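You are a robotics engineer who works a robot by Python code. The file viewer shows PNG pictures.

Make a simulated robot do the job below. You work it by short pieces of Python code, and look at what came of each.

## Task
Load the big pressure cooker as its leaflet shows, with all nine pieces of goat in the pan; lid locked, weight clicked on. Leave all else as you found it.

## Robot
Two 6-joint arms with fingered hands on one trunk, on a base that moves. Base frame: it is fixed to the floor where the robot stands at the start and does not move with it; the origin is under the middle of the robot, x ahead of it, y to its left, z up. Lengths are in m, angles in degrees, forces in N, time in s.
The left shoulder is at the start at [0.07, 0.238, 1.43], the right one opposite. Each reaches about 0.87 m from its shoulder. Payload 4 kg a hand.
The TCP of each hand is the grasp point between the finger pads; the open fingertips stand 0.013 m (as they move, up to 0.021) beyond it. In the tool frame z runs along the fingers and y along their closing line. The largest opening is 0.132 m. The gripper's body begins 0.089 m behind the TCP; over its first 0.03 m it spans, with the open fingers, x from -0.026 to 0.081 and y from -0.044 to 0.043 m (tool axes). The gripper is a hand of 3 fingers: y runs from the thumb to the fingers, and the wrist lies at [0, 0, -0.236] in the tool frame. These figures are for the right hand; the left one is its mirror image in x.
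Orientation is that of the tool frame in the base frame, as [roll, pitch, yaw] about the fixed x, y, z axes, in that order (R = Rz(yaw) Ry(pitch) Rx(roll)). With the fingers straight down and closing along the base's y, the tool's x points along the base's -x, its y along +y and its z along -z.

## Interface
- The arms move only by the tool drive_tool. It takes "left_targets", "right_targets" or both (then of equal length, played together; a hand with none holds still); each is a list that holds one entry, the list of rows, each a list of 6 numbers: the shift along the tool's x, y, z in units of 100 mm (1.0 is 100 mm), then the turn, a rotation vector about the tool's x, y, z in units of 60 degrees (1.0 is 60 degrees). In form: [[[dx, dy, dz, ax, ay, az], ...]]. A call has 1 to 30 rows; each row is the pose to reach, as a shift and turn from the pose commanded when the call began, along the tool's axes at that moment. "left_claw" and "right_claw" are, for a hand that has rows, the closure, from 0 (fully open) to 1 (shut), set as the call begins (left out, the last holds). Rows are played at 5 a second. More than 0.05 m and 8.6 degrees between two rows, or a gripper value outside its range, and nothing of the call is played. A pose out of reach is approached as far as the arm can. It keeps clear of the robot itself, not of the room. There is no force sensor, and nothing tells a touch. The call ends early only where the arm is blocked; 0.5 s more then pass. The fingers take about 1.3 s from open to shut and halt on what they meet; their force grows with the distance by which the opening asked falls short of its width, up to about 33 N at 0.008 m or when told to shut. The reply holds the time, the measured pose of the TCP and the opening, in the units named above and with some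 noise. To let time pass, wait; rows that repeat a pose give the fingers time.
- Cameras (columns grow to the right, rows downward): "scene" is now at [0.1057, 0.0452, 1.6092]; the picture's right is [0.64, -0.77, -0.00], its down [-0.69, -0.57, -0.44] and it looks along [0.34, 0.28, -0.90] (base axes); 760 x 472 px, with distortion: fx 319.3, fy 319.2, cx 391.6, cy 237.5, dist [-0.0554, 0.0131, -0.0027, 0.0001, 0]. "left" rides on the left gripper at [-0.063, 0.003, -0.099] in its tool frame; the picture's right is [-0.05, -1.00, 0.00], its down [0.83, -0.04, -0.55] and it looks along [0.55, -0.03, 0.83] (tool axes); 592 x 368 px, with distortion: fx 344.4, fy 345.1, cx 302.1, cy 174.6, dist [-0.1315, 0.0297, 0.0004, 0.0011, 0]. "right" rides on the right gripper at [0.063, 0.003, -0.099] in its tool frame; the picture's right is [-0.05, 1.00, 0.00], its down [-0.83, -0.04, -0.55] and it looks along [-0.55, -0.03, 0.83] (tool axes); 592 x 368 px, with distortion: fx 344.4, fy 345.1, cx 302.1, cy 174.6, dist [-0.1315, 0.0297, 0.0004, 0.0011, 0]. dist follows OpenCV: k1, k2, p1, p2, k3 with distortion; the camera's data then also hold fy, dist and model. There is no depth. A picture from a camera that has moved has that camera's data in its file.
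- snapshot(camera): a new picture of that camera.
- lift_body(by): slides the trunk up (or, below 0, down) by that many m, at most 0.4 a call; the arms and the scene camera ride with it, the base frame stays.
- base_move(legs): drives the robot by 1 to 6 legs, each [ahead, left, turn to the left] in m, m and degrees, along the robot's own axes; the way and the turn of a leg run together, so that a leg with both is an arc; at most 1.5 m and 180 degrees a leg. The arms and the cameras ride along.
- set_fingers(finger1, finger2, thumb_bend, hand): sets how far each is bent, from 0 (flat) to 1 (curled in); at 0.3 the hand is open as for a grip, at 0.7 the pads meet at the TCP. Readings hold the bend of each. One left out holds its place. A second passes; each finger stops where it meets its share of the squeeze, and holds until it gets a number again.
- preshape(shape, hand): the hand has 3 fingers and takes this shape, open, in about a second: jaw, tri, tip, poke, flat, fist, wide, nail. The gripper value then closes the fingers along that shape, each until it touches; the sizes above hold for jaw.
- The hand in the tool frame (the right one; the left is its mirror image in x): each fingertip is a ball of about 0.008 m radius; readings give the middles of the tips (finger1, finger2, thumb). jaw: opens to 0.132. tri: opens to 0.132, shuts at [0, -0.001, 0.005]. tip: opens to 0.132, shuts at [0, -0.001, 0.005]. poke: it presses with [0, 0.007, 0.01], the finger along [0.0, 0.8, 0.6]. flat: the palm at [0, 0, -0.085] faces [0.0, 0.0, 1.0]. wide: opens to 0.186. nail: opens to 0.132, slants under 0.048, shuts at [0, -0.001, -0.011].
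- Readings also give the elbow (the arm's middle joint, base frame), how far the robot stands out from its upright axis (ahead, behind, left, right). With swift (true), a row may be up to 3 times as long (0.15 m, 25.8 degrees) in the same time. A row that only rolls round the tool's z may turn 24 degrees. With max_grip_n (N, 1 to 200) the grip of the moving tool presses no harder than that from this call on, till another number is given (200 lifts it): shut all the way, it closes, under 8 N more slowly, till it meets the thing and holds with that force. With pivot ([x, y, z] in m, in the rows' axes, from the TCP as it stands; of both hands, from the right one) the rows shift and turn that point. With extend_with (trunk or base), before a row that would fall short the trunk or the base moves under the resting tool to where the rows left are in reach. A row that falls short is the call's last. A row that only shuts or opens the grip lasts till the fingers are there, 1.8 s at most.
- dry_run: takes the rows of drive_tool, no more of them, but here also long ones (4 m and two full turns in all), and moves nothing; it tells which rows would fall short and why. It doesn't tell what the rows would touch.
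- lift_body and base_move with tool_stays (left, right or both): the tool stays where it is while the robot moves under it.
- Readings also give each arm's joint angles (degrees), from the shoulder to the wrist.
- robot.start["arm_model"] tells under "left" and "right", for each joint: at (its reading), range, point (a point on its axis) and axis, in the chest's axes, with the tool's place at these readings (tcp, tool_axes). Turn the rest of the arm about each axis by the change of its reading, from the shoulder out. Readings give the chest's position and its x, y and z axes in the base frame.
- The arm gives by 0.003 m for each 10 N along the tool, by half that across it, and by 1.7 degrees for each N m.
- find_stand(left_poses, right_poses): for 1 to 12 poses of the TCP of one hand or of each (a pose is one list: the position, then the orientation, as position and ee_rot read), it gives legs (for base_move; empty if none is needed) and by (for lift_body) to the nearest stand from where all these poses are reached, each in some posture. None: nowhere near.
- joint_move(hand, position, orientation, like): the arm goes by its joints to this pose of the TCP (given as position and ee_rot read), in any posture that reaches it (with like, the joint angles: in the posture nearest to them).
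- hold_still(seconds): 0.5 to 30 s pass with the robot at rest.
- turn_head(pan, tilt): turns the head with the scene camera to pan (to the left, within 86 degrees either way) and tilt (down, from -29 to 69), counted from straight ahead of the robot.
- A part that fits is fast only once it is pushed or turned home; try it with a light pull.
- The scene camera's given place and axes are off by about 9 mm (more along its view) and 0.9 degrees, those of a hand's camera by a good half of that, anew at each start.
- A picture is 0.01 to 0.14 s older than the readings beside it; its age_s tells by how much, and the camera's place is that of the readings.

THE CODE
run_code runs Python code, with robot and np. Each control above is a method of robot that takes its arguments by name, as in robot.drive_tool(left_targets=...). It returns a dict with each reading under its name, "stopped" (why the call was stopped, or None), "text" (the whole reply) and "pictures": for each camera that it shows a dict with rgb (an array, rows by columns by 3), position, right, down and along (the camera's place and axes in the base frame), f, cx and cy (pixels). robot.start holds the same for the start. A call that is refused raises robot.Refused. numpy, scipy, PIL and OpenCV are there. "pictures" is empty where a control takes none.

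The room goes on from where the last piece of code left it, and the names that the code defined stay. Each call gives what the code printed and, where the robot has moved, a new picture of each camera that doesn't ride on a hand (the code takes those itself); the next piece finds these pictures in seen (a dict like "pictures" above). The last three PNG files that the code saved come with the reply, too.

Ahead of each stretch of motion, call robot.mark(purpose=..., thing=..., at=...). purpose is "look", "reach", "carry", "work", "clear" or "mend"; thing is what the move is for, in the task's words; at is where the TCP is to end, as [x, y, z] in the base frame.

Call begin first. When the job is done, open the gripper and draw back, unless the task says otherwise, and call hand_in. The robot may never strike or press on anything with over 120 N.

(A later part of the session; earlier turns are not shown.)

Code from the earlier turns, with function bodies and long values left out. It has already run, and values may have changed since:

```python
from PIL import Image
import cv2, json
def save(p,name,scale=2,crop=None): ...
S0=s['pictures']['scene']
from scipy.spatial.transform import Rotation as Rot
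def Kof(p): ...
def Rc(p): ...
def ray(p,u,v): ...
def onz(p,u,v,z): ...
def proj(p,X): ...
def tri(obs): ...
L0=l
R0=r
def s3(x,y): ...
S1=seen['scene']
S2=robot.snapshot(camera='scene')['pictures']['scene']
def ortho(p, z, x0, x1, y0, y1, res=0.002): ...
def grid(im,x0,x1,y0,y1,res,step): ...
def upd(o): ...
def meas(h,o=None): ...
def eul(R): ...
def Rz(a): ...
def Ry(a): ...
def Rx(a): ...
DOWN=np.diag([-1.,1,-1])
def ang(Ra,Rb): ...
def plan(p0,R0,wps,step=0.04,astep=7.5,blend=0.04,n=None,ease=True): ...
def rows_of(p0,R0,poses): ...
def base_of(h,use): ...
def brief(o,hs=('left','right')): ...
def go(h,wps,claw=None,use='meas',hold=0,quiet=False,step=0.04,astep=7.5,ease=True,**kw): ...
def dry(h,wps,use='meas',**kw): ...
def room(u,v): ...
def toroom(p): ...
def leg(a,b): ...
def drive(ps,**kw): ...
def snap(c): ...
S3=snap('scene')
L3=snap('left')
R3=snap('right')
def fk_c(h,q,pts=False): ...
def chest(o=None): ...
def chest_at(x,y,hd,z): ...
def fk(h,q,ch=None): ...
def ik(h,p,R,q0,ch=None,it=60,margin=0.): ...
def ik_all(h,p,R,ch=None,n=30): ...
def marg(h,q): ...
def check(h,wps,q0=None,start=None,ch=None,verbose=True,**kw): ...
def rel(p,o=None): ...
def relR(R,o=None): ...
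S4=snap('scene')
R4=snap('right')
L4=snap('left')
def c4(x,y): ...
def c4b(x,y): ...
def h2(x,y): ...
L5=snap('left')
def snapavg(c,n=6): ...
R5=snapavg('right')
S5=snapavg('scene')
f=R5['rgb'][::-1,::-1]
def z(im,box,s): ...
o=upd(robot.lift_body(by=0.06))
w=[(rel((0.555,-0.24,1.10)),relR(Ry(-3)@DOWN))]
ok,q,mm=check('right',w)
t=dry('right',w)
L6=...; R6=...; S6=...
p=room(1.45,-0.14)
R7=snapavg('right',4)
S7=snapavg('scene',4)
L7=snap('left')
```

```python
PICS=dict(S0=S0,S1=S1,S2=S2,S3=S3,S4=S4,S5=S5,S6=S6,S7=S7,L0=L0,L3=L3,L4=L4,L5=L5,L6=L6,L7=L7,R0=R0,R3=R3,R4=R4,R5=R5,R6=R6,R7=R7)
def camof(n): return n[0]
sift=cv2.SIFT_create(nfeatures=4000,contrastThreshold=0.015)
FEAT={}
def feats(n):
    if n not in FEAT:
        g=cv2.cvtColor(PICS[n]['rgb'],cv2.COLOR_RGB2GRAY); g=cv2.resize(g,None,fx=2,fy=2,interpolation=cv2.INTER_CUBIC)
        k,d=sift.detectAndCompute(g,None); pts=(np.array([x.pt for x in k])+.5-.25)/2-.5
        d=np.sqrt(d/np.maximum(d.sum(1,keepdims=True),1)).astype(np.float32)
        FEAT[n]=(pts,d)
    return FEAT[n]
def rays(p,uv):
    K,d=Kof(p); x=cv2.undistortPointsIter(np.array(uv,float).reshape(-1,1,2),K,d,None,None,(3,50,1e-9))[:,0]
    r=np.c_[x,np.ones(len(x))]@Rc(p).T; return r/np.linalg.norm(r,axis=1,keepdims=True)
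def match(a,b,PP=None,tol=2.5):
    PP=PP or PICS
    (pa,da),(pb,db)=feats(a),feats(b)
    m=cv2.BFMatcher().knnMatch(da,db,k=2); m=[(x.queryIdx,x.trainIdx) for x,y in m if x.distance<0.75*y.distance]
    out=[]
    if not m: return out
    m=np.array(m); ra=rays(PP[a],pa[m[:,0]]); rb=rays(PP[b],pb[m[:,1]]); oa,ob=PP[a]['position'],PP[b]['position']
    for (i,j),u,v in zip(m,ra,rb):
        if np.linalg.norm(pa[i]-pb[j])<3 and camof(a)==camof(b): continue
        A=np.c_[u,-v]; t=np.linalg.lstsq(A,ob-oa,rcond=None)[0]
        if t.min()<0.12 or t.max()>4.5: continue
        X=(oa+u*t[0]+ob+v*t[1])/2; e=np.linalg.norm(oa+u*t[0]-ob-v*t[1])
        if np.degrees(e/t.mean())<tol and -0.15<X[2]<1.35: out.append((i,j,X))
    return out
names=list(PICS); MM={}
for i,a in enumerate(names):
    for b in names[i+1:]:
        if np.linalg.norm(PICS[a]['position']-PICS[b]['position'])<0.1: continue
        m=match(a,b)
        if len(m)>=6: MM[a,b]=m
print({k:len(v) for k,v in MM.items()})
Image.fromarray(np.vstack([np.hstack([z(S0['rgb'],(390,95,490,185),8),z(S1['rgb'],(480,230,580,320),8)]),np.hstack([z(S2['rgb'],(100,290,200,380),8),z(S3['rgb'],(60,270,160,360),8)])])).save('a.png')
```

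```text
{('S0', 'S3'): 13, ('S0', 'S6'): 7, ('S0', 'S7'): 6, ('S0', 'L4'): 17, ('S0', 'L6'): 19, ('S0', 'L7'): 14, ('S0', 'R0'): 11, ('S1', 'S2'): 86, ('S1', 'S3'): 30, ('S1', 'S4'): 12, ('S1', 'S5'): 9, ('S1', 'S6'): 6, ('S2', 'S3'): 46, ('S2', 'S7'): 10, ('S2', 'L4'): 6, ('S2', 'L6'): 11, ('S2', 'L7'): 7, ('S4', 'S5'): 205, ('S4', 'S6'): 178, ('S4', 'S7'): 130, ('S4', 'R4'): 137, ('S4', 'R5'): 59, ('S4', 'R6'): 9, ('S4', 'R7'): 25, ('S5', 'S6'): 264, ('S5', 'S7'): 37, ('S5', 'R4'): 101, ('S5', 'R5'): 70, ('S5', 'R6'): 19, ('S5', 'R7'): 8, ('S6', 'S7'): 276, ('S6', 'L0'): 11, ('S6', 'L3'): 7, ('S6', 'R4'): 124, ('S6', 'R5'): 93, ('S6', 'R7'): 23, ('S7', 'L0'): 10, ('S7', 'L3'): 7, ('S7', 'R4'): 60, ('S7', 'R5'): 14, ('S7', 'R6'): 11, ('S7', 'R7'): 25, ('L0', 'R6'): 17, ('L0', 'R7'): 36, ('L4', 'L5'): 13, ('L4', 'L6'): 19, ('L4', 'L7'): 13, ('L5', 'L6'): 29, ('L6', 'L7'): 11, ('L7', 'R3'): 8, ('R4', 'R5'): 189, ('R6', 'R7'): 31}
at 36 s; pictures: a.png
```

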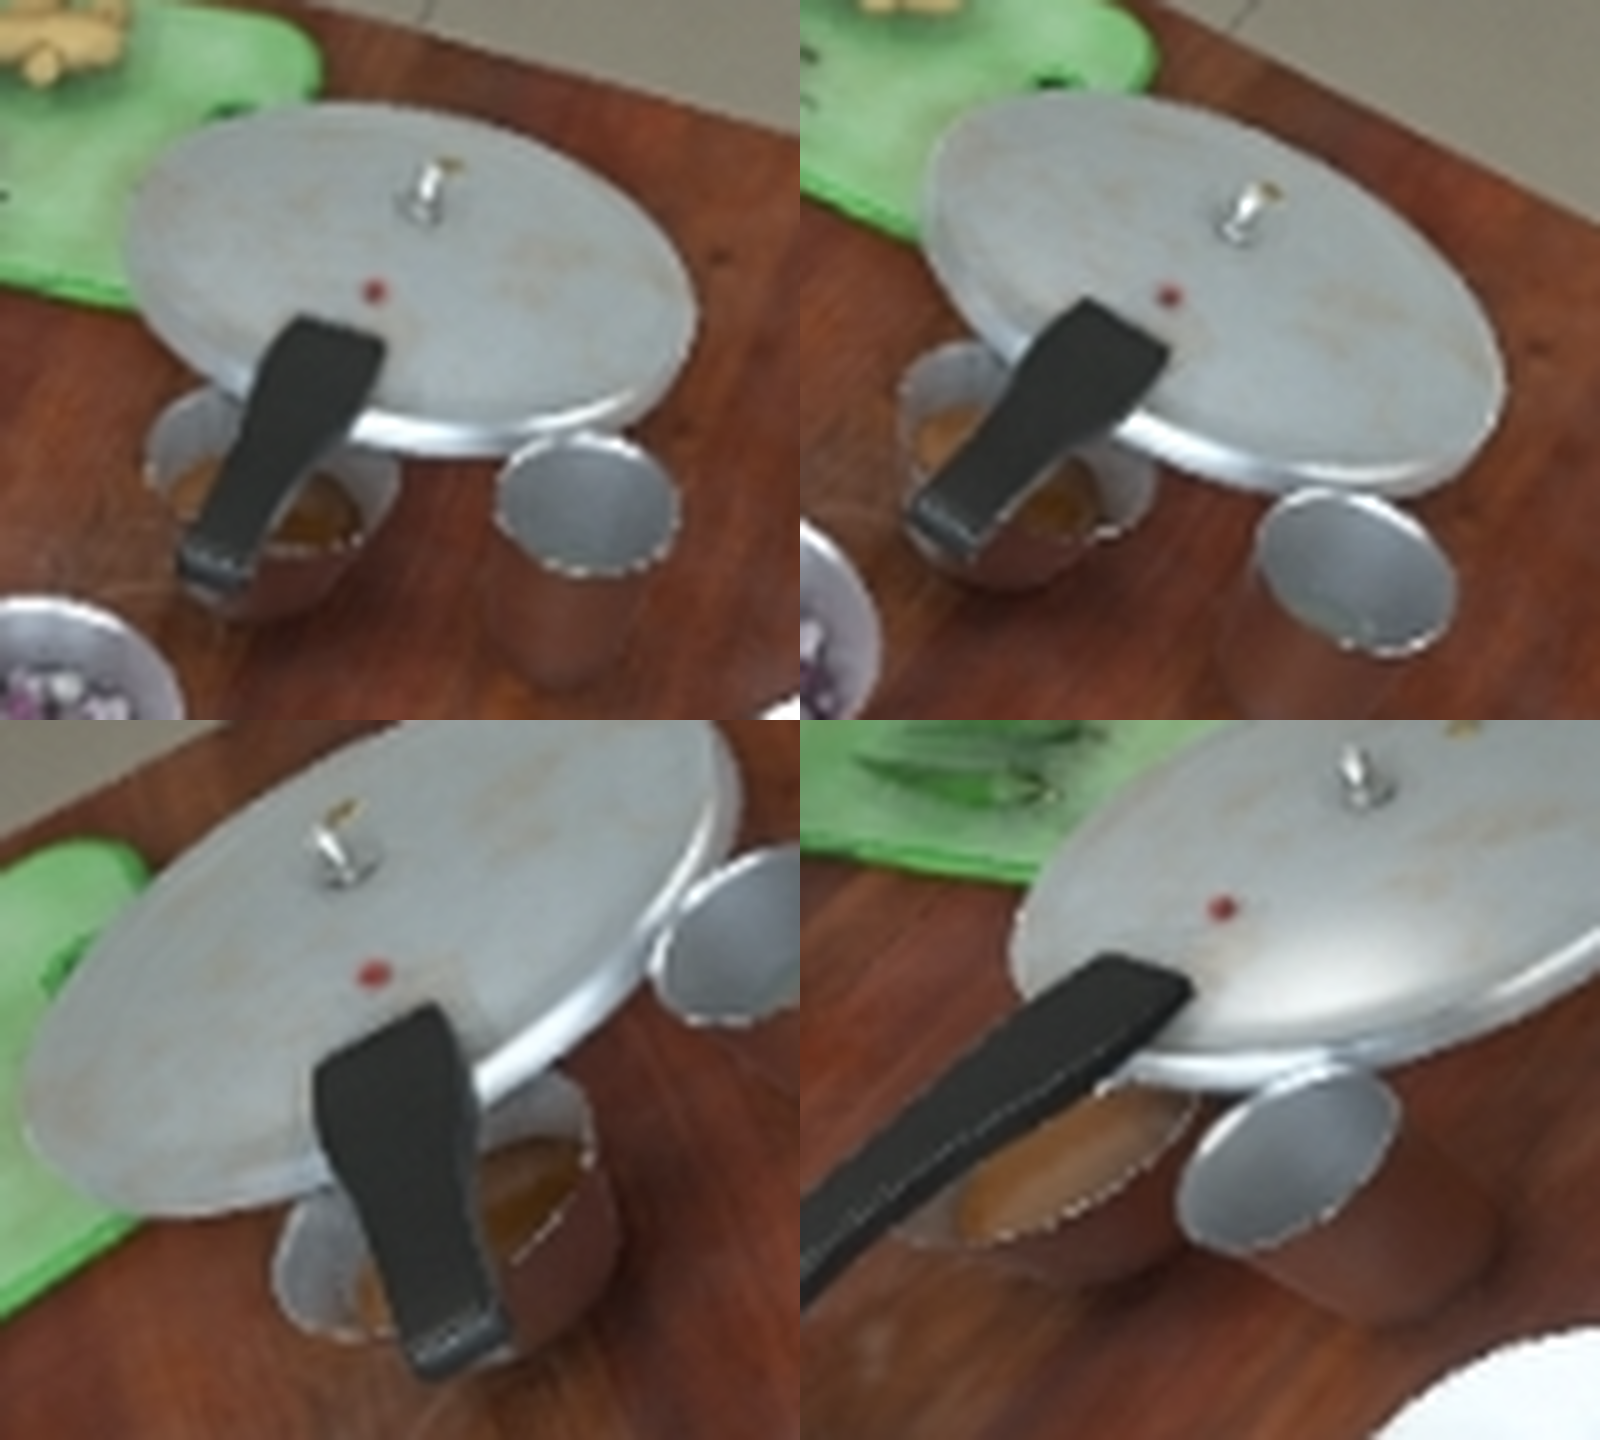

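```python
Image.fromarray(np.vstack([z(S3['rgb'],(160,0,520,100),5),z(S2['rgb'],(0,0,360,120),5),z(S1['rgb'],(400,0,760,120),5)])).save('a.png')
from scipy.optimize import least_squares
from scipy.sparse import lil_matrix
def normcoords(p,uv):
    K,d=Kof(p); return cv2.undistortPointsIter(np.array(uv,float).reshape(-1,1,2),K,d,None,None,(3,50,1e-9))[:,0]
CAL={c:np.zeros(6) for c in 'SLR'}; DPOSE={}
def orthoR(p): return Rot.from_matrix(Rc(p)).as_matrix()
def corr_pose(p,cal,dp=None):
    R=orthoR(p); o=np.array(p['position'],float)+R@cal[3:]; R=R@Rot.from_rotvec(cal[:3]).as_matrix()
    if dp is not None: o=o+dp[3:]; R=Rot.from_rotvec(dp[:3]).as_matrix()@R
    return o,R
def C(p,c=None,usedp=True):
    n=None
    if isinstance(p,str): n=p; c=p[0]; p=PICS[p]
    c=c or p['cam'][0].upper()
    o,R=corr_pose(p,CAL[c],DPOSE.get(n) if usedp else None); q=dict(p); q['position']=o; q['right'],q['down'],q['along']=R.T; return q
PAIRS={}
for (a,b),m in MM.items():
    if a[0]=='L' and b[0]=='L' or (a,b) in [('S0','L4'),('S0','L6'),('S0','L7'),('S2','L4'),('S2','L6'),('S2','L7')]: continue
    ua=feats(a)[0][[x[0] for x in m]]; ub=feats(b)[0][[x[1] for x in m]]
    PAIRS[a,b]=(np.c_[normcoords(PICS[a],ua),np.ones(len(m))],np.c_[normcoords(PICS[b],ub),np.ones(len(m))])
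def epi(oa,Ra,ob,Rb,xa,xb):
    t=ob-oa; ra=xa@Ra.T; rb=xb@Rb.T
    na=np.cross(t,rb); nb=np.cross(ra,t)   # epipolar plane normals
    num=np.einsum('ij,ij->i',ra,na); la=na@Ra; lb=nb@Rb
    return 330*num/np.sqrt(la[:,0]**2+la[:,1]**2+lb[:,0]**2+lb[:,1]**2)
PTS={}   # hand-picked multi-view points: name -> {pic:(u,v)}
def solve(sig_r=0.08,sig_t=0.0008,verbose=True):
    ns=sorted({n for k in PAIRS for n in k}|{n for v in PTS.values() for n in v}); ix={n:i for i,n in enumerate(ns)}
    PN={k:{n:np.r_[normcoords(PICS[n],[uv])[0],1] for n,uv in v.items()} for k,v in PTS.items()}
    def unpack(x): return {c:x[6*i:6*i+6] for i,c in enumerate('SLR')},x[18:].reshape(-1,6)
    def rho(r,s): return np.sign(r)*np.sqrt(np.log1p((r/s)**2))
    def f(x,raw=False):
        cal,dp=unpack(x); P={n:corr_pose(PICS[n],cal[n[0]],dp[ix[n]]) for n in ns}; res=[]; rw={}
        for (a,b),(xa,xb) in PAIRS.items():
            r=epi(*P[a],*P[b],xa,xb); rw[a,b]=r; res.append(rho(r,0.5)*min(1,np.sqrt(60/len(r))))
        for k,v in PN.items():
            A=np.zeros((3,3));bb=np.zeros(3)
            for n,xx in v.items():
                o,R=P[n]; r=R@xx; r/=np.linalg.norm(r); M=np.eye(3)-np.outer(r,r); A+=M; bb+=M@o
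            X=np.linalg.solve(A,bb); rr=[]
            for n,xx in v.items():
                o,R=P[n]; c=R.T@(X-o); rr+=list(330*(c[:2]/c[2]-xx[:2]))
            rw[k]=(X,np.array(rr)); res.append(2*rho(np.array(rr),1.0))
        if raw: return rw
        for c in 'SLR':
            s=1 if c=='S' else 0.6
            res.append(cal[c][:3]/np.radians(0.6*s)); res.append(cal[c][3:]/(0.007*s))
        res.append((dp[:,:3]/np.radians(sig_r)).ravel()); res.append((dp[:,3:]/sig_t).ravel())
        for g in EXTRA: res.append(g(cal))
        return np.concatenate(res)
    x0=np.r_[np.concatenate([CAL[c] for c in 'SLR']),np.concatenate([DPOSE.get(n,np.zeros(6)) for n in ns])]
    s=least_squares(f,x0,x_scale=0.002,max_nfev=40)
    cal,dp=unpack(s.x); CAL.update(cal); DPOSE.update({n:dp[ix[n]] for n in ns})
    cov=np.linalg.inv(s.jac.T@s.jac); sd=np.sqrt(np.diag(cov))
    rw=f(s.x,True)
    if verbose:
        for i,c in enumerate('SLR'): print(c,'rot',np.degrees(cal[c][:3]).round(2),'t mm',(cal[c][3:]*1000).round(1),'sd',np.degrees(sd[6*i:6*i+3]).round(2),(sd[6*i+3:6*i+6]*1000).round(1))
        print({k:(len(v),round(float(np.median(abs(v))),2)) for k,v in rw.items() if isinstance(k,tuple)})
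        for k in PTS: print(k,rw[k][0],'max',abs(rw[k][1]).max().round(2))
        print('dpose max',np.degrees(abs(dp[:,:3]).max()).round(2),abs(dp[:,3:]).max().round(4))
    return rw
EXTRA=[]
def h3(x,y): return (x+.5)/3-.5,(y+.5)/3-.5
def cz(x,y,x0,y0,s): return x0+(x+.5)/s-.5,y0+(y+.5)/s-.5
PTS['red']=dict(S0=cz(374,292,390,95,8),S1=cz(370,297,480,230,8),S2=cz(374,254,100,290,8),S3=cz(423,189,60,270,8),S4=c4b(967,643),S6=h2(675,595),S7=cz(1042,716,300,150,5),R7=h3(639,72))
PTS['knob']=dict(L0=h2(1126,89),R7=h3(979,888),S7=cz(758,160,300,150,5))
PTS['hole']=dict(L0=h2(668,158),R7=h3(683,859),S7=cz(998,183,300,150,5),S6=h2(751,379),S4=c4b(725,279),S5=cz(432,618,0,120,4))
PTS['tcorner']=dict(S0=cz(1435,412,100,0,3),S2=h2(528,441),S3=cz(1165,338,0,190,4),S6=h2(337,780),S7=cz(237,1212,300,150,5))
PTS['tcorner2']=dict(S2=h2(838,802),L3=h2(318,353),S7=cz(316,96,300,150,5),S6=h2(503,343))
PTS['mat1']=dict(S0=cz(1213,1079,100,0,3),S2=h2(779,806),L3=h2(247,247),S7=cz(388,122,300,150,5))
PTS['mat2']=dict(S0=cz(1267,863,100,0,3),S2=h2(688,693),R0=h2(962,32),S7=cz(385,305,300,150,5),S6=h2(499,425))
import time; t0=time.time(); rw=solve(); print(time.time()-t0)
```

```text
S rot [ 0.56 -1.12  0.43] t mm [  5.5  -1.9 -14.4] sd [0.05 0.04 0.05] [0.6 1.5 1.9]
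L rot [-0.56  0.14 -0.01] t mm [ 2.5 -1.3  1.1] sd [0.08 0.1  0.12] [1.2 1.4 2.1]
R rot [0.43 0.04 0.14] t mm [ 0.1 -1.7  0. ] sd [0.06 0.06 0.07] [0.8 1.5 1.7]
{('S0', 'S3'): (13, 7.4), ('S0', 'S6'): (7, 0.87), ('S0', 'S7'): (6, 10.69), ('S0', 'R0'): (11, 0.13), ('S1', 'S2'): (86, 0.26), ('S1', 'S3'): (30, 0.17), ('S1', 'S4'): (12, 0.59), ('S1', 'S5'): (9, 0.41), ('S1', 'S6'): (6, 1.19), ('S2', 'S3'): (46, 0.16), ('S2', 'S7'): (10, 1.8), ('S4', 'S5'): (205, 0.19), ('S4', 'S6'): (178, 0.14), ('S4', 'S7'): (130, 0.17), ('S4', 'R4'): (137, 0.15), ('S4', 'R5'): (59, 0.12), ('S4', 'R6'): (9, 0.37), ('S4', 'R7'): (25, 0.39), ('S5', 'S6'): (264, 0.15), ('S5', 'S7'): (37, 0.22), ('S5', 'R4'): (101, 0.16), ('S5', 'R5'): (70, 0.16), ('S5', 'R6'): (19, 0.18), ('S5', 'R7'): (8, 0.52), ('S6', 'S7'): (276, 0.15), ('S6', 'L0'): (11, 0.46), ('S6', 'L3'): (7, 0.17), ('S6', 'R4'): (124, 0.16), ('S6', 'R5'): (93, 0.12), ('S6', 'R7'): (23, 0.36), ('S7', 'L0'): (10, 0.14), ('S7', 'L3'): (7, 0.16), ('S7', 'R4'): (60, 0.1), ('S7', 'R5'): (14, 0.24), ('S7', 'R6'): (11, 0.48), ('S7', 'R7'): (25, 0.45), ('L0', 'R6'): (17, 0.29), ('L0', 'R7'): (36, 0.33), ('L7', 'R3'): (8, 0.56), ('R4', 'R5'): (189, 0.22), ('R6', 'R7'): (31, 0.17)}
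red [0.8026 0.4466 0.8359] max 0.57
knob [0.3527 0.2014 0.8083] max 0.39
hole [0.2961 0.3903 0.7784] max 0.28
tcorner [1.1785 0.0697 0.7536] max 0.71
tcorner2 [ 0.3164 -0.1865  0.7522] max 1.23
mat1 [ 0.3419 -0.1126  0.7625] max 0.31
mat2 [ 0.5372 -0.0529  0.7623] max 1.09
dpose max 0.05 0.0006
50.04637122154236
at 36 s; pictures: a.png
```

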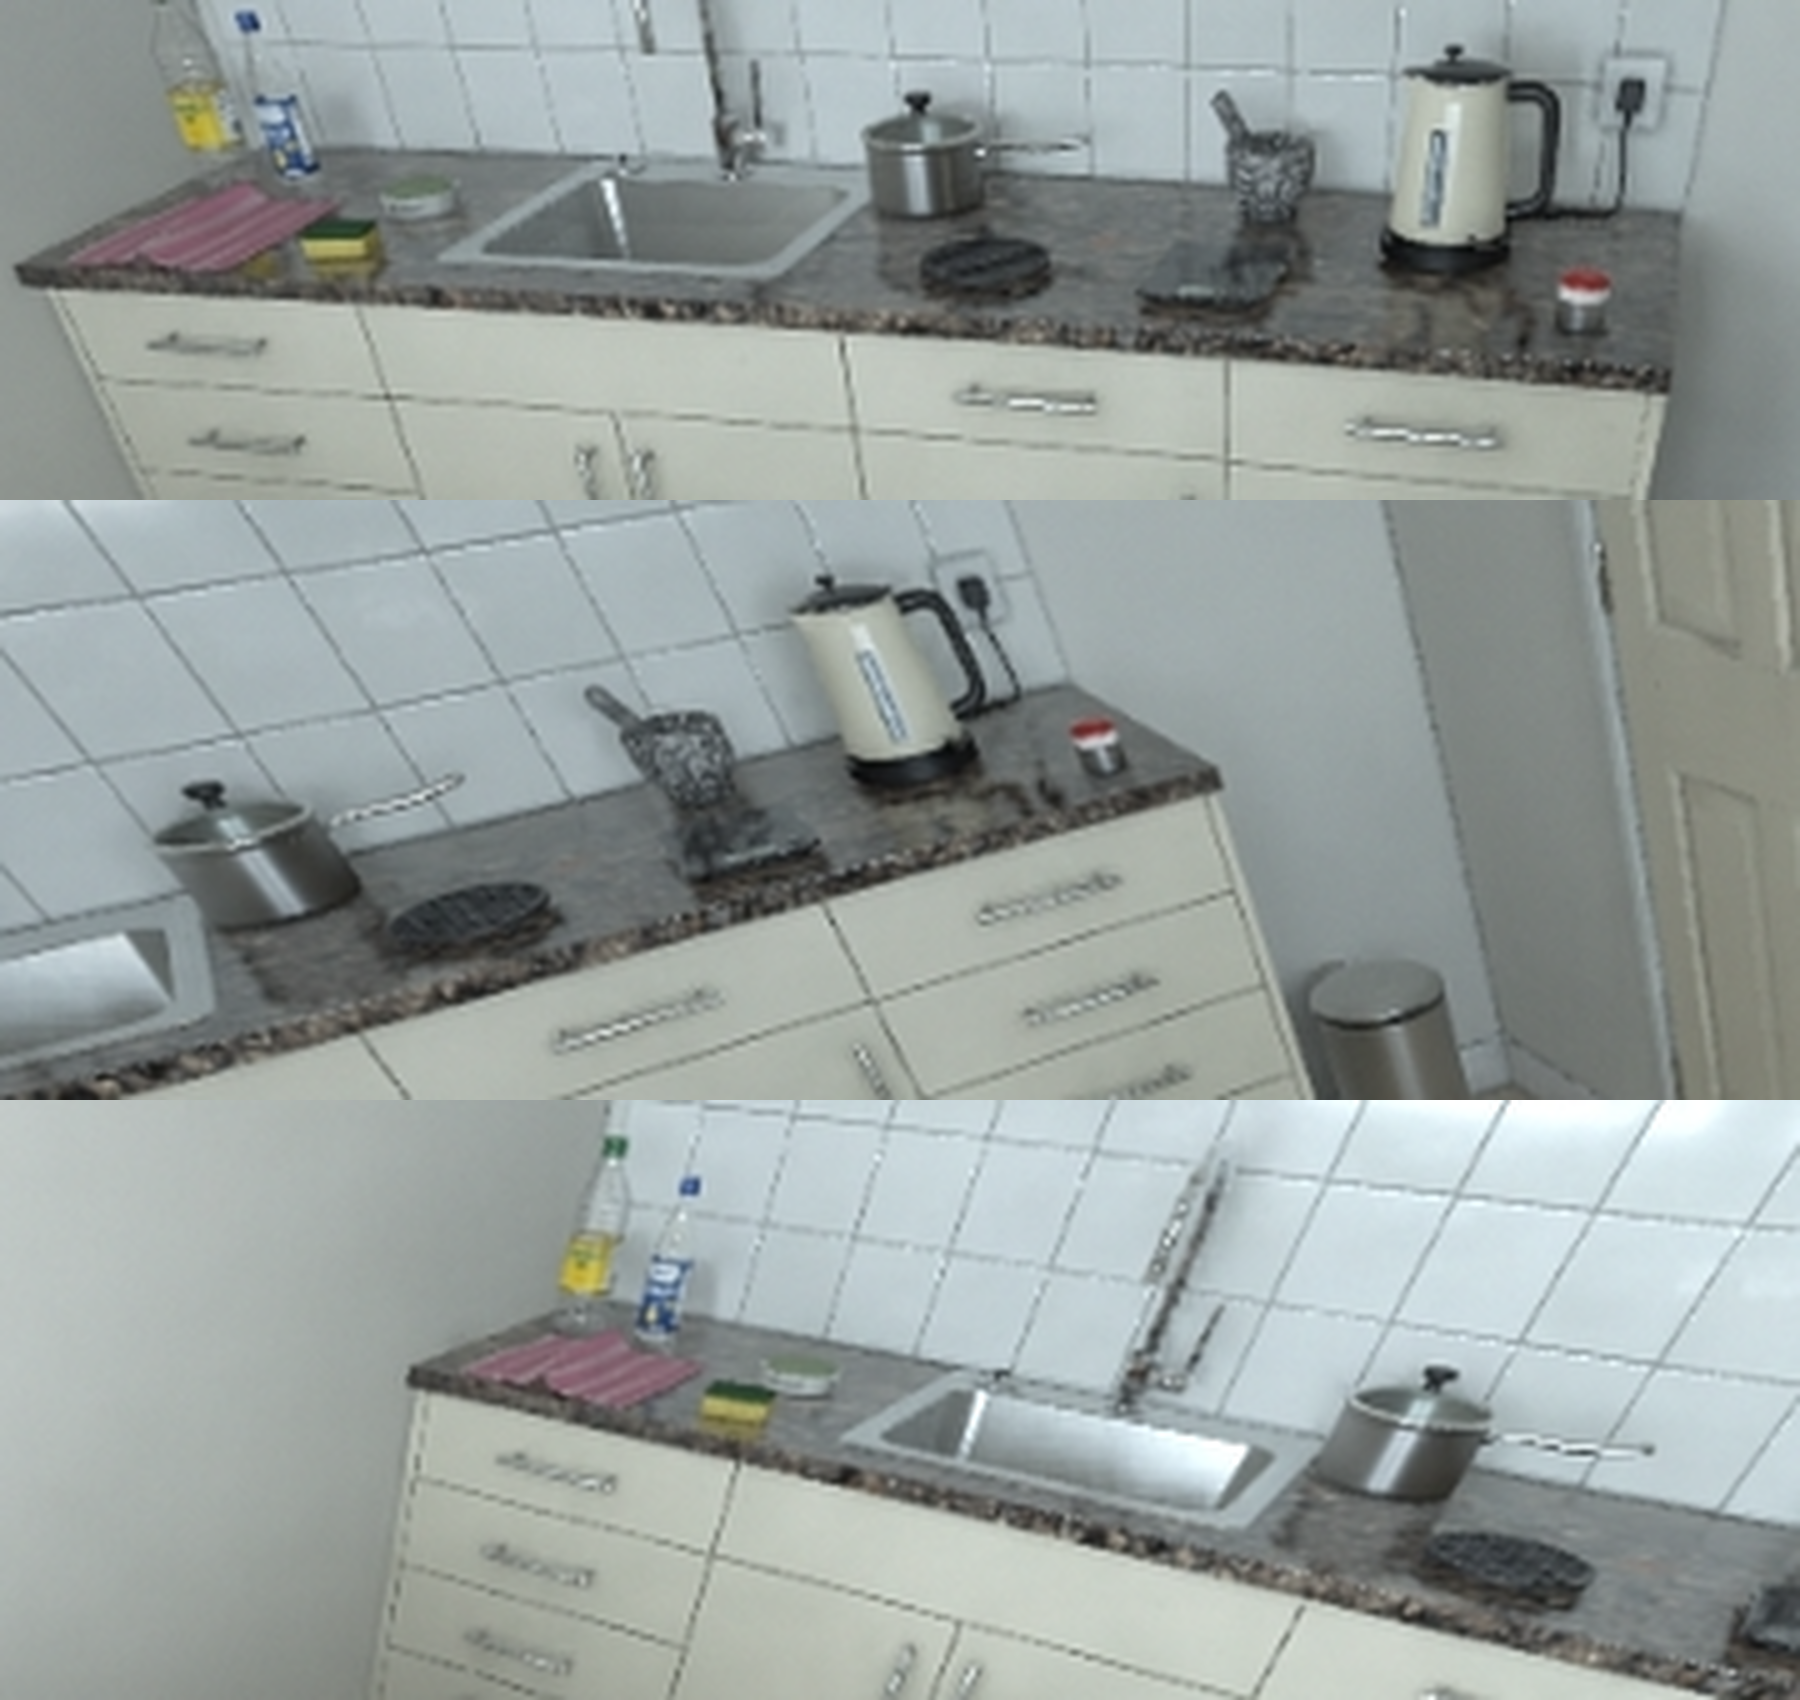

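```python
from scipy.ndimage import map_coordinates, gaussian_filter
def circ(c,r,n=(0,0,1),N=120,a0=0,a1=360):
    n=np.array(n,float);n/=np.linalg.norm(n); e1=np.array([1.,0,0])-n*n[0]; e1/=np.linalg.norm(e1); e2=np.cross(n,e1)
    t=np.radians(np.linspace(a0,a1,N,endpoint=(a1-a0)!=360)); return np.array(c)+r*(np.outer(np.cos(t),e1)+np.outer(np.sin(t),e2))
def view(p,box,s,curves=(),pts=(),col=None):
    im=z(p['rgb'],box,s).copy()
    cols=[(255,0,0),(0,255,0),(0,128,255),(255,255,0),(255,0,255),(0,255,255)]
    for i,cv in enumerate(curves):
        uv=(proj(p,cv)-box[:2]+.5)*s-.5
        for u,v in uv:
            if abs(u)<5000 and abs(v)<5000: cv2.circle(im,(int(round(u)),int(round(v))),1,cols[i%6],-1)
    for X in pts:
        u,v=(proj(p,X)[0]-box[:2]+.5)*s-.5; cv2.drawMarker(im,(int(round(u)),int(round(v))),(255,0,255),cv2.MARKER_CROSS,12,1)
    return im
def around(p,X,rad,size=600,curves=(),pts=()):
    uv=proj(p,X)[0]; d=np.dot(np.array(X)-p['position'],p['along']); h=int(np.ceil(p['f']*rad/d)); H,W=p['rgb'].shape[:2]
    q=dict(p); pad=400; q['rgb']=np.pad(p['rgb'],((pad,pad),(pad,pad),(0,0))); q['cx']=p['cx']+pad;q['cy']=p['cy']+pad
    x0=int(round(uv[0]))-h+pad;y0=int(round(uv[1]))-h+pad; s=size/(2*h)
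    im=view(q,np.array([x0,y0,x0+2*h,y0+2*h]),s,curves,pts); return cv2.resize(im,(size,size))
def tile(ims,nc,name):
    ims=list(ims)
    while len(ims)%nc: ims.append(np.zeros_like(ims[0]))
    Image.fromarray(np.vstack([np.hstack(ims[i:i+nc]) for i in range(0,len(ims),nc)])).save(name)
def fitcirc(obs,x0,free_n=False,fix={}):
    data=[(p['position'],rays(p,uv),p['f']) for p,uv in obs]
    keys=['x','y','z','r']+(['nx','ny'] if free_n else []); x0=dict(zip(['x','y','z','r','nx','ny'],list(x0)+[0,0])); x0.update(fix); fk_=[k for k in keys if k not in fix]
    def f(x):
        d=dict(x0); d.update(zip(fk_,x)); c=np.array([d['x'],d['y'],d['z']]); n=np.array([d['nx'],d['ny'],1]); n=n/np.linalg.norm(n); res=[]
        for o,r,ff in data:
            t=((c-o)@n)/(r@n); X=o+r*t[:,None]; rad=X-c; dist=np.linalg.norm(rad,axis=1); rad/=dist[:,None]; tan=np.cross(n,rad)
            nn=np.cross(r,tan); nn/=np.linalg.norm(nn,axis=1,keepdims=True)
            res.append((dist-d['r'])*np.abs(np.einsum('ij,ij->i',nn,rad))/t*ff)
        return np.concatenate(res)
    s=least_squares(f,[x0[k] for k in fk_],loss='soft_l1',f_scale=0.4,x_scale=0.001); d=dict(x0); d.update(zip(fk_,s.x))
    return np.array([d[k] for k in keys]),float(np.median(abs(s.fun))),len(s.fun)
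def edges(p,P3,w=2.0,sign=0,thr=6,ch=None):
    im=p['rgb'].astype(float); uv=proj(p,P3); tg=np.gradient(uv,axis=0); tg/=np.linalg.norm(tg,axis=1,keepdims=True); nr=np.c_[tg[:,1],-tg[:,0]]
    cen=uv.mean(0); 
    if np.mean(np.einsum('ij,ij->i',nr,uv-cen))<0: nr=-nr
    ts=np.arange(-w-.5,w+.51,0.1); out=[]; H,W=im.shape[:2]
    for c,n_,t_ in zip(uv,nr,tg):
        if not(2<c[0]<W-3 and 2<c[1]<H-3): continue
        q=c+ts[:,None]*n_; pr=np.array([np.mean([map_coordinates(im[...,k],[(q+t_*a)[:,1],(q+t_*a)[:,0]],order=1) for a in(-.7,0,.7)],0) for k in range(3)])
        g=pr[:,10:]-pr[:,:-10]
        g=np.linalg.norm(g,axis=0)/1.7 if sign==0 else sign*(g.mean(0) if ch is None else g[ch])
        g=gaussian_filter(g,2); j=g.argmax()
        if g[j]>thr and 0<j<len(g)-1: out.append(c+ts[j+5]*n_)
    return np.array(out).reshape(-1,2)
def autocirc(ps,x0,ws=(3,1.5,1.2),free_n=False,fix={},sign=0,arc=None,thr=6,ch=None):
    x=np.array(x0,float)
    for w in ws:
        n=(x[4],x[5],1) if len(x)>4 else (0,0,1)
        obs=[(p,edges(p,circ(x[:3],x[3],n,N=120,**({} if arc is None else dict(a0=arc[0],a1=arc[1]))),w,sign,thr,ch)) for p in ps]; obs=[o for o in obs if len(o[1])>3]
        x,m,N=fitcirc(obs,x,free_n,fix)
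    return x,round(m,2),N
cS={n:C(n) for n in PICS}
g3=lambda L:[h3(*a) for a in L]; g2=lambda L:[h2(*a) for a in L]
print('trivet',TRI:=autocirc([cS[n] for n in('L0','R7','S6','S4','S5')],(0.2961,0.3903,0.7784,0.088),ws=(5,2,1.2),sign=-1,ch=2))
print('trivet hole',TRH:=autocirc([cS[n] for n in('L0','R7','S6','S4','S5','R6')],(0.2961,0.3903,0.7784,0.029),ws=(3,2,1.2),sign=1,ch=2))
print('stand',STA:=autocirc([cS[n] for n in('L0','R7','S6','S4','S5','S7','S0')],(0.3527,0.2014,0.772,0.09),ws=(5,2,1.2),sign=-1,ch=2))
x=fitcirc([(cS['R7'],g3([(1148,895),(1200,830),(1320,790),(1437,850),(1380,925),(1230,958)])),(cS['L3'],g2([(0,155),(130,200),(240,165),(303,30)])),(cS['S7'],[cz(a,b,300,150,5) for a,b in[(393,155),(510,76),(632,160),(520,240)]])],(0.42,0,0.83,0.09)); print(x)
print('pan',PAN:=autocirc([cS[n] for n in('L3','R7','S6','S4','S7','S0','S2')],x[0],ws=(1.5,1.2)))
x=fitcirc([(cS['R6'],g3([(1030,268),(1380,480),(1370,610),(900,815),(720,710),(675,560),(720,410),(850,305)])),(cS['S5'],[cz(a,b,0,120,4) for a,b in[(630,620),(700,697),(800,690),(900,630),(950,530),(850,456),(700,500)]])],(0.55,0.8,0.96,0.11)); print(x)
CK=x
for n,pt in enumerate([(1033,226),(1237,254),(1410,418),(1422,555),(1325,720),(1215,800),(1025,845),(890,835),(725,748),(652,655),(655,455),(753,327)]):
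    X=onz(cS['R6'],*h3(*pt),CK[0][2])-CK[0][:3]; print(n,np.hypot(*X[:2]).round(4),np.degrees(np.arctan2(X[1],X[0])).round(1))
cv=[circ(a[0][:3],a[0][3]) for a in(TRI,TRH,STA,PAN,CK)]
tile([around(cS[n],CK[0][:3],0.16,600,cv) for n in('R6','S5','S4','R4','S7','S0')],3,'a.png')
Image.fromarray(view(cS['R7'],np.array([110,230,500,330]),4.5,cv)).save('b.png')
Image.fromarray(view(cS['L0'],np.array([60,0,592,220]),3,cv)).save('c.png')
```

```text
trivet (array([0.2941, 0.3902, 0.7779, 0.0901]), 0.09, 573)
trivet hole (array([0.2941, 0.39  , 0.7775, 0.0298]), 0.1, 720)
stand (array([0.3519, 0.2019, 0.7726, 0.0929]), 0.11, 692)
(array([0.4114, 0.0135, 0.8212, 0.0919]), 0.22168419952614715, 14)
pan (array([0.4108, 0.013 , 0.8201, 0.0922]), 0.22, 651)
(array([0.5512, 0.7719, 0.9537, 0.1099]), 0.4266295693947627, 15)
0 0.1188 16.6
1 0.1209 -8.4
2 0.1224 -44.0
3 0.1226 -68.3
4 0.1215 -103.3
5 0.1237 -127.8
6 0.1218 -162.5
7 0.1224 173.0
8 0.1197 137.0
9 0.1207 114.0
10 0.1195 76.8
11 0.1195 53.1
at 36 s; pictures: a.png, b.png, c.png
```

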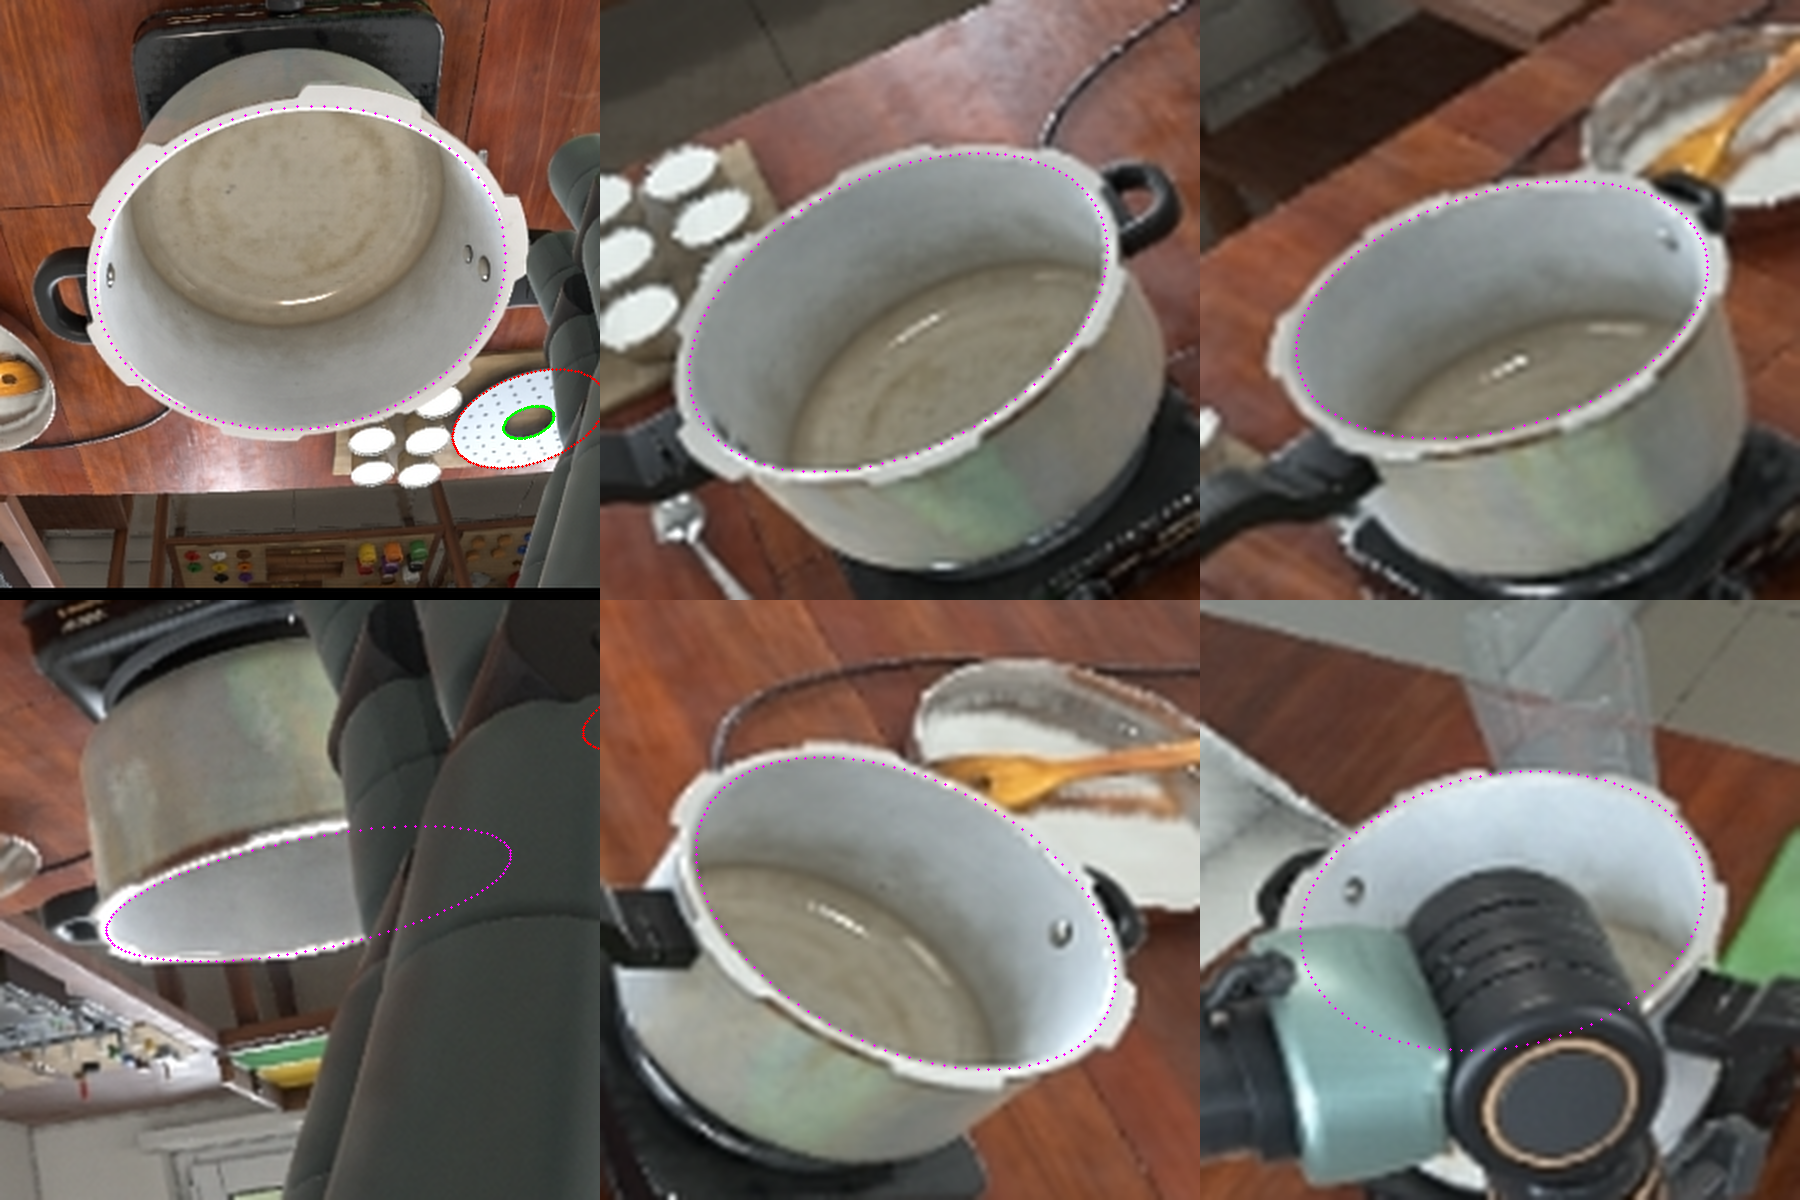

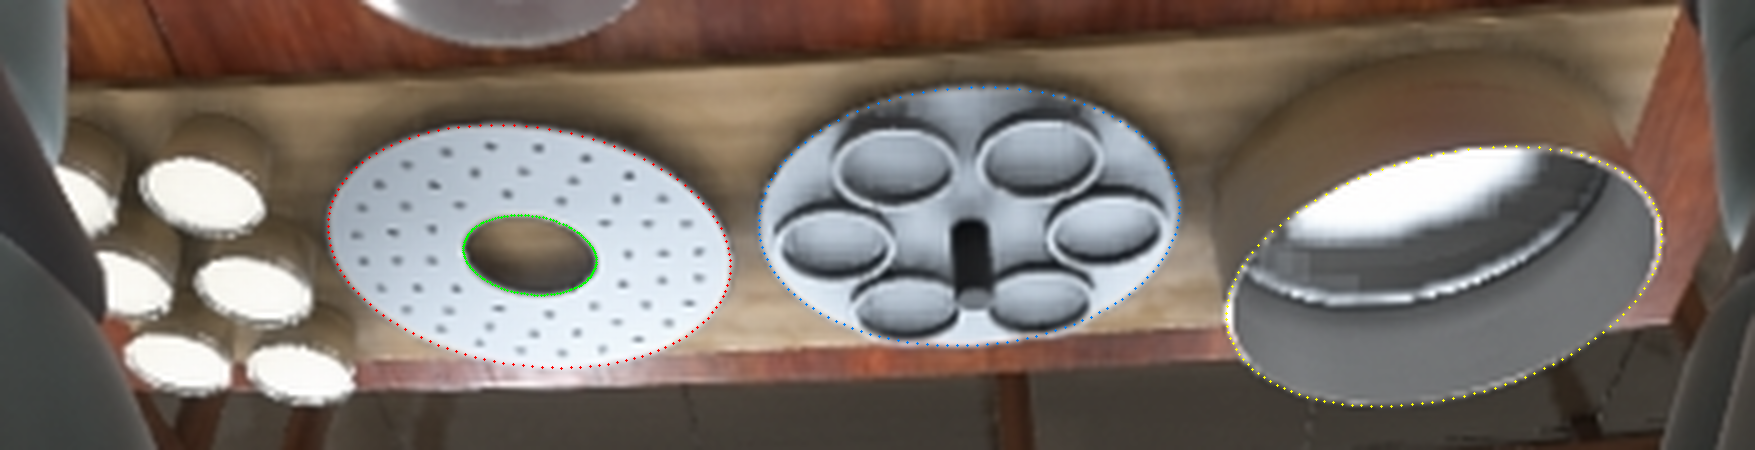

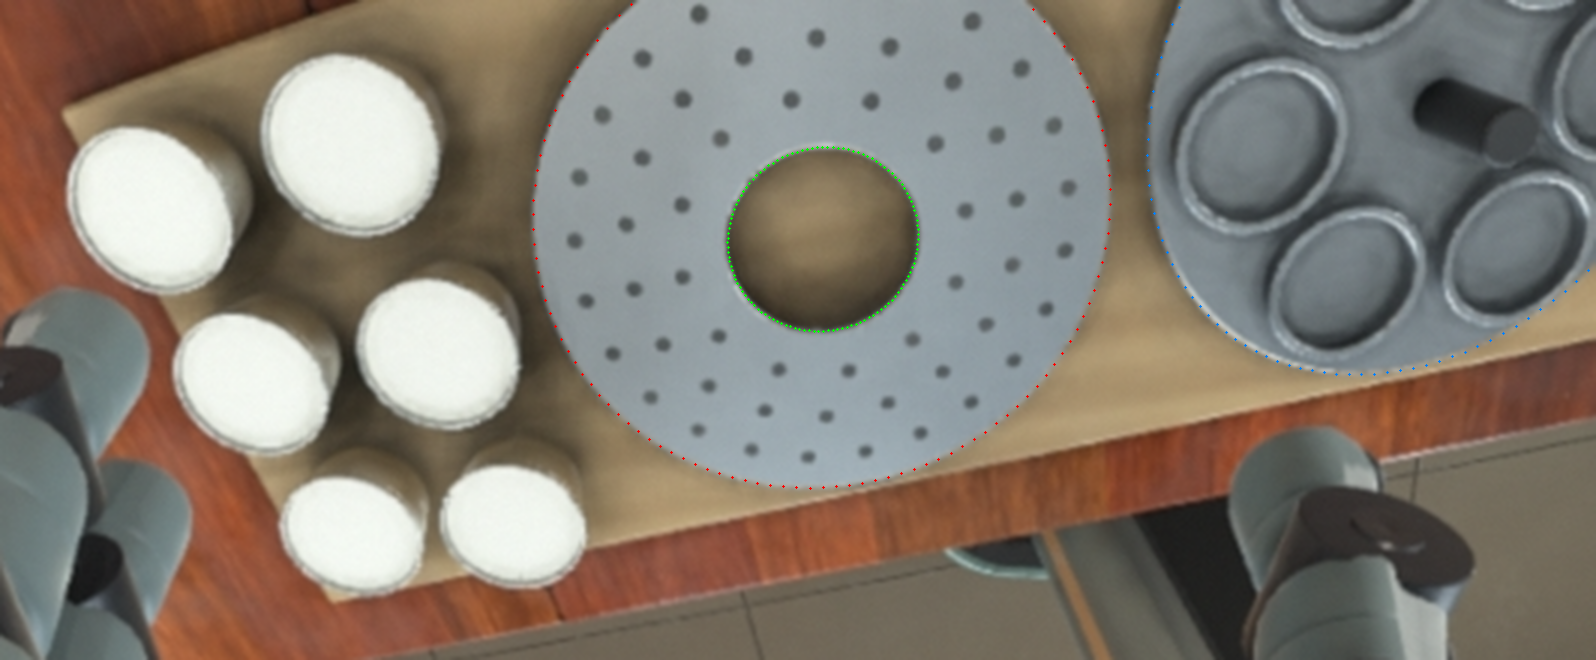

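```python
CUPS=[]
for pt in [(354,96),(220,139),(413,235),(289,254),(462,349),(355,354)]:
    X=onz(cS['L0'],*h2(*pt),0.797)
    r=autocirc([cS[n] for n in('L0','R7','S6','S4','R6','S5')],(*X,0.024),ws=(3,1.5,1.2),sign=-1,thr=25); print('cup',r,toroom(r[0])); CUPS.append(r[0])
RINGS=[]
for pt in [(925,800),(1022,793),(1068,840),(1020,888),(935,893),(886,851)]:
    X=onz(cS['R7'],*h3(*pt),0.778); d=X[:2]-STA[0][:2]; print('ring',X,np.hypot(*d).round(4),np.degrees(np.arctan2(d[1],d[0])).round(1)); RINGS.append(X)
# column / base in robot frame
def torobot(X,o): x,y,hd=o['robot x, y, heading']; return Rz(-hd)@(np.array(X)-[x,y,0])
for zz in (0.2,0.25,0.3):
    print(zz,[torobot(onz(cS['L3'],*h2(*pt),zz),L3['o']).round(3).tolist() for pt in[(820,297),(950,302),(900,70),(735,250),(1060,160),(800,382),(810,335)]])
for zz in (0.2,0.25,0.3): print(torobot(onz(cS['S6'],*h2(797,872),zz),S6['o']))
# lid
lidobs=[(cS['S6'],g2([(592,650),(620,582),(730,580),(760,650),(735,710),(675,734),(615,708)])),(cS['S4'],[c4b(*a) for a in[(820,780),(870,640),(1100,524),(1230,580),(1283,700),(1200,870),(1020,948),(870,900)]]),(cS['R7'],g3([(310,20),(400,150),(540,226),(800,205),(900,135),(972,10)])),(cS['S3'],[cz(a,b,0,190,4) for a,b in[(345,435),(420,335),(620,280),(712,350),(620,455),(480,503)]]),(cS['S0'],[cz(a,b,390,95,8) for a,b in[(122,235),(330,102),(600,175),(697,310),(600,430),(430,455)]])]
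x=fitcirc(lidobs,(0.88,0.467,0.8,0.125,0.25,0.05),free_n=True); print(x)
LID=autocirc([cS[n] for n in('S6','S4','R7','S3','S0','S2','S5')],x[0],ws=(1.5,1.2),free_n=True,sign=-1,ch=2); print(LID)
print('vent top',tri([(cS['S4'],*c4b(1042,706)),(cS['S0'],*cz(432,170,390,95,8)),(cS['S2'],*cz(318,115,100,290,8)),(cS['S3'],*cz(550,35,60,270,8)),(cS['S7'],*cz(1059,832,300,150,5))]))
H={}
H['rootL']=tri([(cS['R7'],*h3(586,172)),(cS['S0'],*cz(300,316,390,95,8)),(cS['S2'],*cz(314,352,100,290,8)),(cS['S3'],*cz(305,233,60,270,8)),(cS['S4'],*c4b(972,592))])
H['rootR']=tri([(cS['R7'],*h3(704,161)),(cS['S0'],*cz(386,343,390,95,8)),(cS['S2'],*cz(433,281,100,290,8)),(cS['S3'],*cz(395,258,60,270,8)),(cS['S4'],*c4b(920,637))])
H['endL']=tri([(cS['R7'],*h3(673,561)),(cS['S0'],*cz(180,552,390,95,8)),(cS['S2'],*cz(405,630,100,290,8)),(cS['S4'],*c4b(800,458))])
H['endR']=tri([(cS['R7'],*h3(738,558)),(cS['S0'],*cz(250,570,390,95,8)),(cS['S2'],*cz(497,590,100,290,8)),(cS['S4'],*c4b(762,485))])
for k,v in H.items(): print(k,v)
cv=[circ(LID[0][:3],LID[0][3],(*LID[0][4:],1))]
tile([around(cS[n],LID[0][:3]+[-0.04,0,0],0.22,600,cv,[v[0] for v in H.values()]) for n in('R7','S6','S4','S3','S2','S0')],3,'a.png')
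cv=[circ(c[:3],c[3],N=30) for c in CUPS]+[circ([*c[:2],0.762],0.021,N=30) for c in CUPS]
tile([around(cS[n],np.mean(CUPS,0)[:3],0.13,800,cv) for n in('L0','R7','R6','S4')],2,'b.png')
cv=[circ([*CK[0][:2],zz],r) for zz,r in[(0.84,0.11),(0.825,0.09),(0.83,0.112)]]
tile([around(cS[n],CK[0][:3]-[0,0,0.07],0.18,800,cv) for n in('R6','R4','S5','S7')],2,'c.png')
```

```text
cup (array([0.3232, 0.5294, 0.7934, 0.0249]), 0.18, 610) [0.4617 0.4142]
cup (array([0.3016, 0.5954, 0.7935, 0.0259]), 0.25, 452) [0.46   0.4836]
cup (array([0.2569, 0.5097, 0.7927, 0.0255]), 0.22, 657) [0.3925 0.4143]
cup (array([0.2447, 0.5732, 0.7926, 0.0245]), 0.18, 617) [0.3991 0.4787]
cup (array([0.1921, 0.4897, 0.7936, 0.0255]), 0.17, 662) [0.3247 0.4139]
cup (array([0.186 , 0.5484, 0.7934, 0.0245]), 0.21, 669) [0.3358 0.4718]
ring [0.3936 0.247  0.778 ] 0.0614 47.2
ring [0.413  0.1892 0.778 ] 0.0624 -11.7
ring [0.3731 0.1452 0.778 ] 0.0606 -69.5
ring [0.3148 0.1602 0.778 ] 0.0558 -131.7
ring [0.297  0.2162 0.778 ] 0.0568 165.4
ring [0.3367 0.2595 0.778 ] 0.0596 104.8
0.2 [[-0.09, 0.071, 0.2], [-0.087, -0.138, 0.2], [0.246, 0.038, 0.2], [-0.02, 0.213, 0.2], [0.15, -0.228, 0.2], [-0.25, 0.068, 0.2], [-0.159, 0.072, 0.2]]
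0.25 [[-0.063, 0.091, 0.25], [-0.059, -0.106, 0.25], [0.255, 0.06, 0.25], [0.003, 0.225, 0.25], [0.164, -0.191, 0.25], [-0.214, 0.088, 0.25], [-0.127, 0.091, 0.25]]
0.3 [[-0.035, 0.111, 0.3], [-0.031, -0.075, 0.3], [0.264, 0.081, 0.3], [0.027, 0.236, 0.3], [0.179, -0.155, 0.3], [-0.177, 0.108, 0.3], [-0.095, 0.111, 0.3]]
[ 0.2301 -0.0007  0.2   ]
[ 0.2268 -0.0008  0.25  ]
[ 0.2235 -0.0008  0.3   ]
(array([ 0.8598,  0.4638,  0.7971,  0.1275,  0.2274, -0.0049]), 0.4316517359590462, 33)
(array([ 0.8585,  0.4622,  0.7983,  0.1275,  0.2087, -0.0036]), 0.21, 549)
vent top (array([0.8731, 0.4669, 0.8389]), [0.0027, 0.0015, 0.0015, 0.0034, 0.004])
rootL (array([0.7677, 0.4614, 0.839 ]), [0.0019, 0.0008, 0.001, 0.0018, 0.0036])
rootR (array([0.7796, 0.4238, 0.8374]), [0.0035, 0.0015, 0.0016, 0.0007, 0.0025])
endL (array([0.6245, 0.4107, 0.8663]), [0.0012, 0.003, 0.0035, 0.0013])
endR (array([0.6308, 0.3851, 0.8655]), [0.0008, 0.0012, 0.0008, 0.0021])
at 36 s; pictures: a.png, b.png, c.png
```

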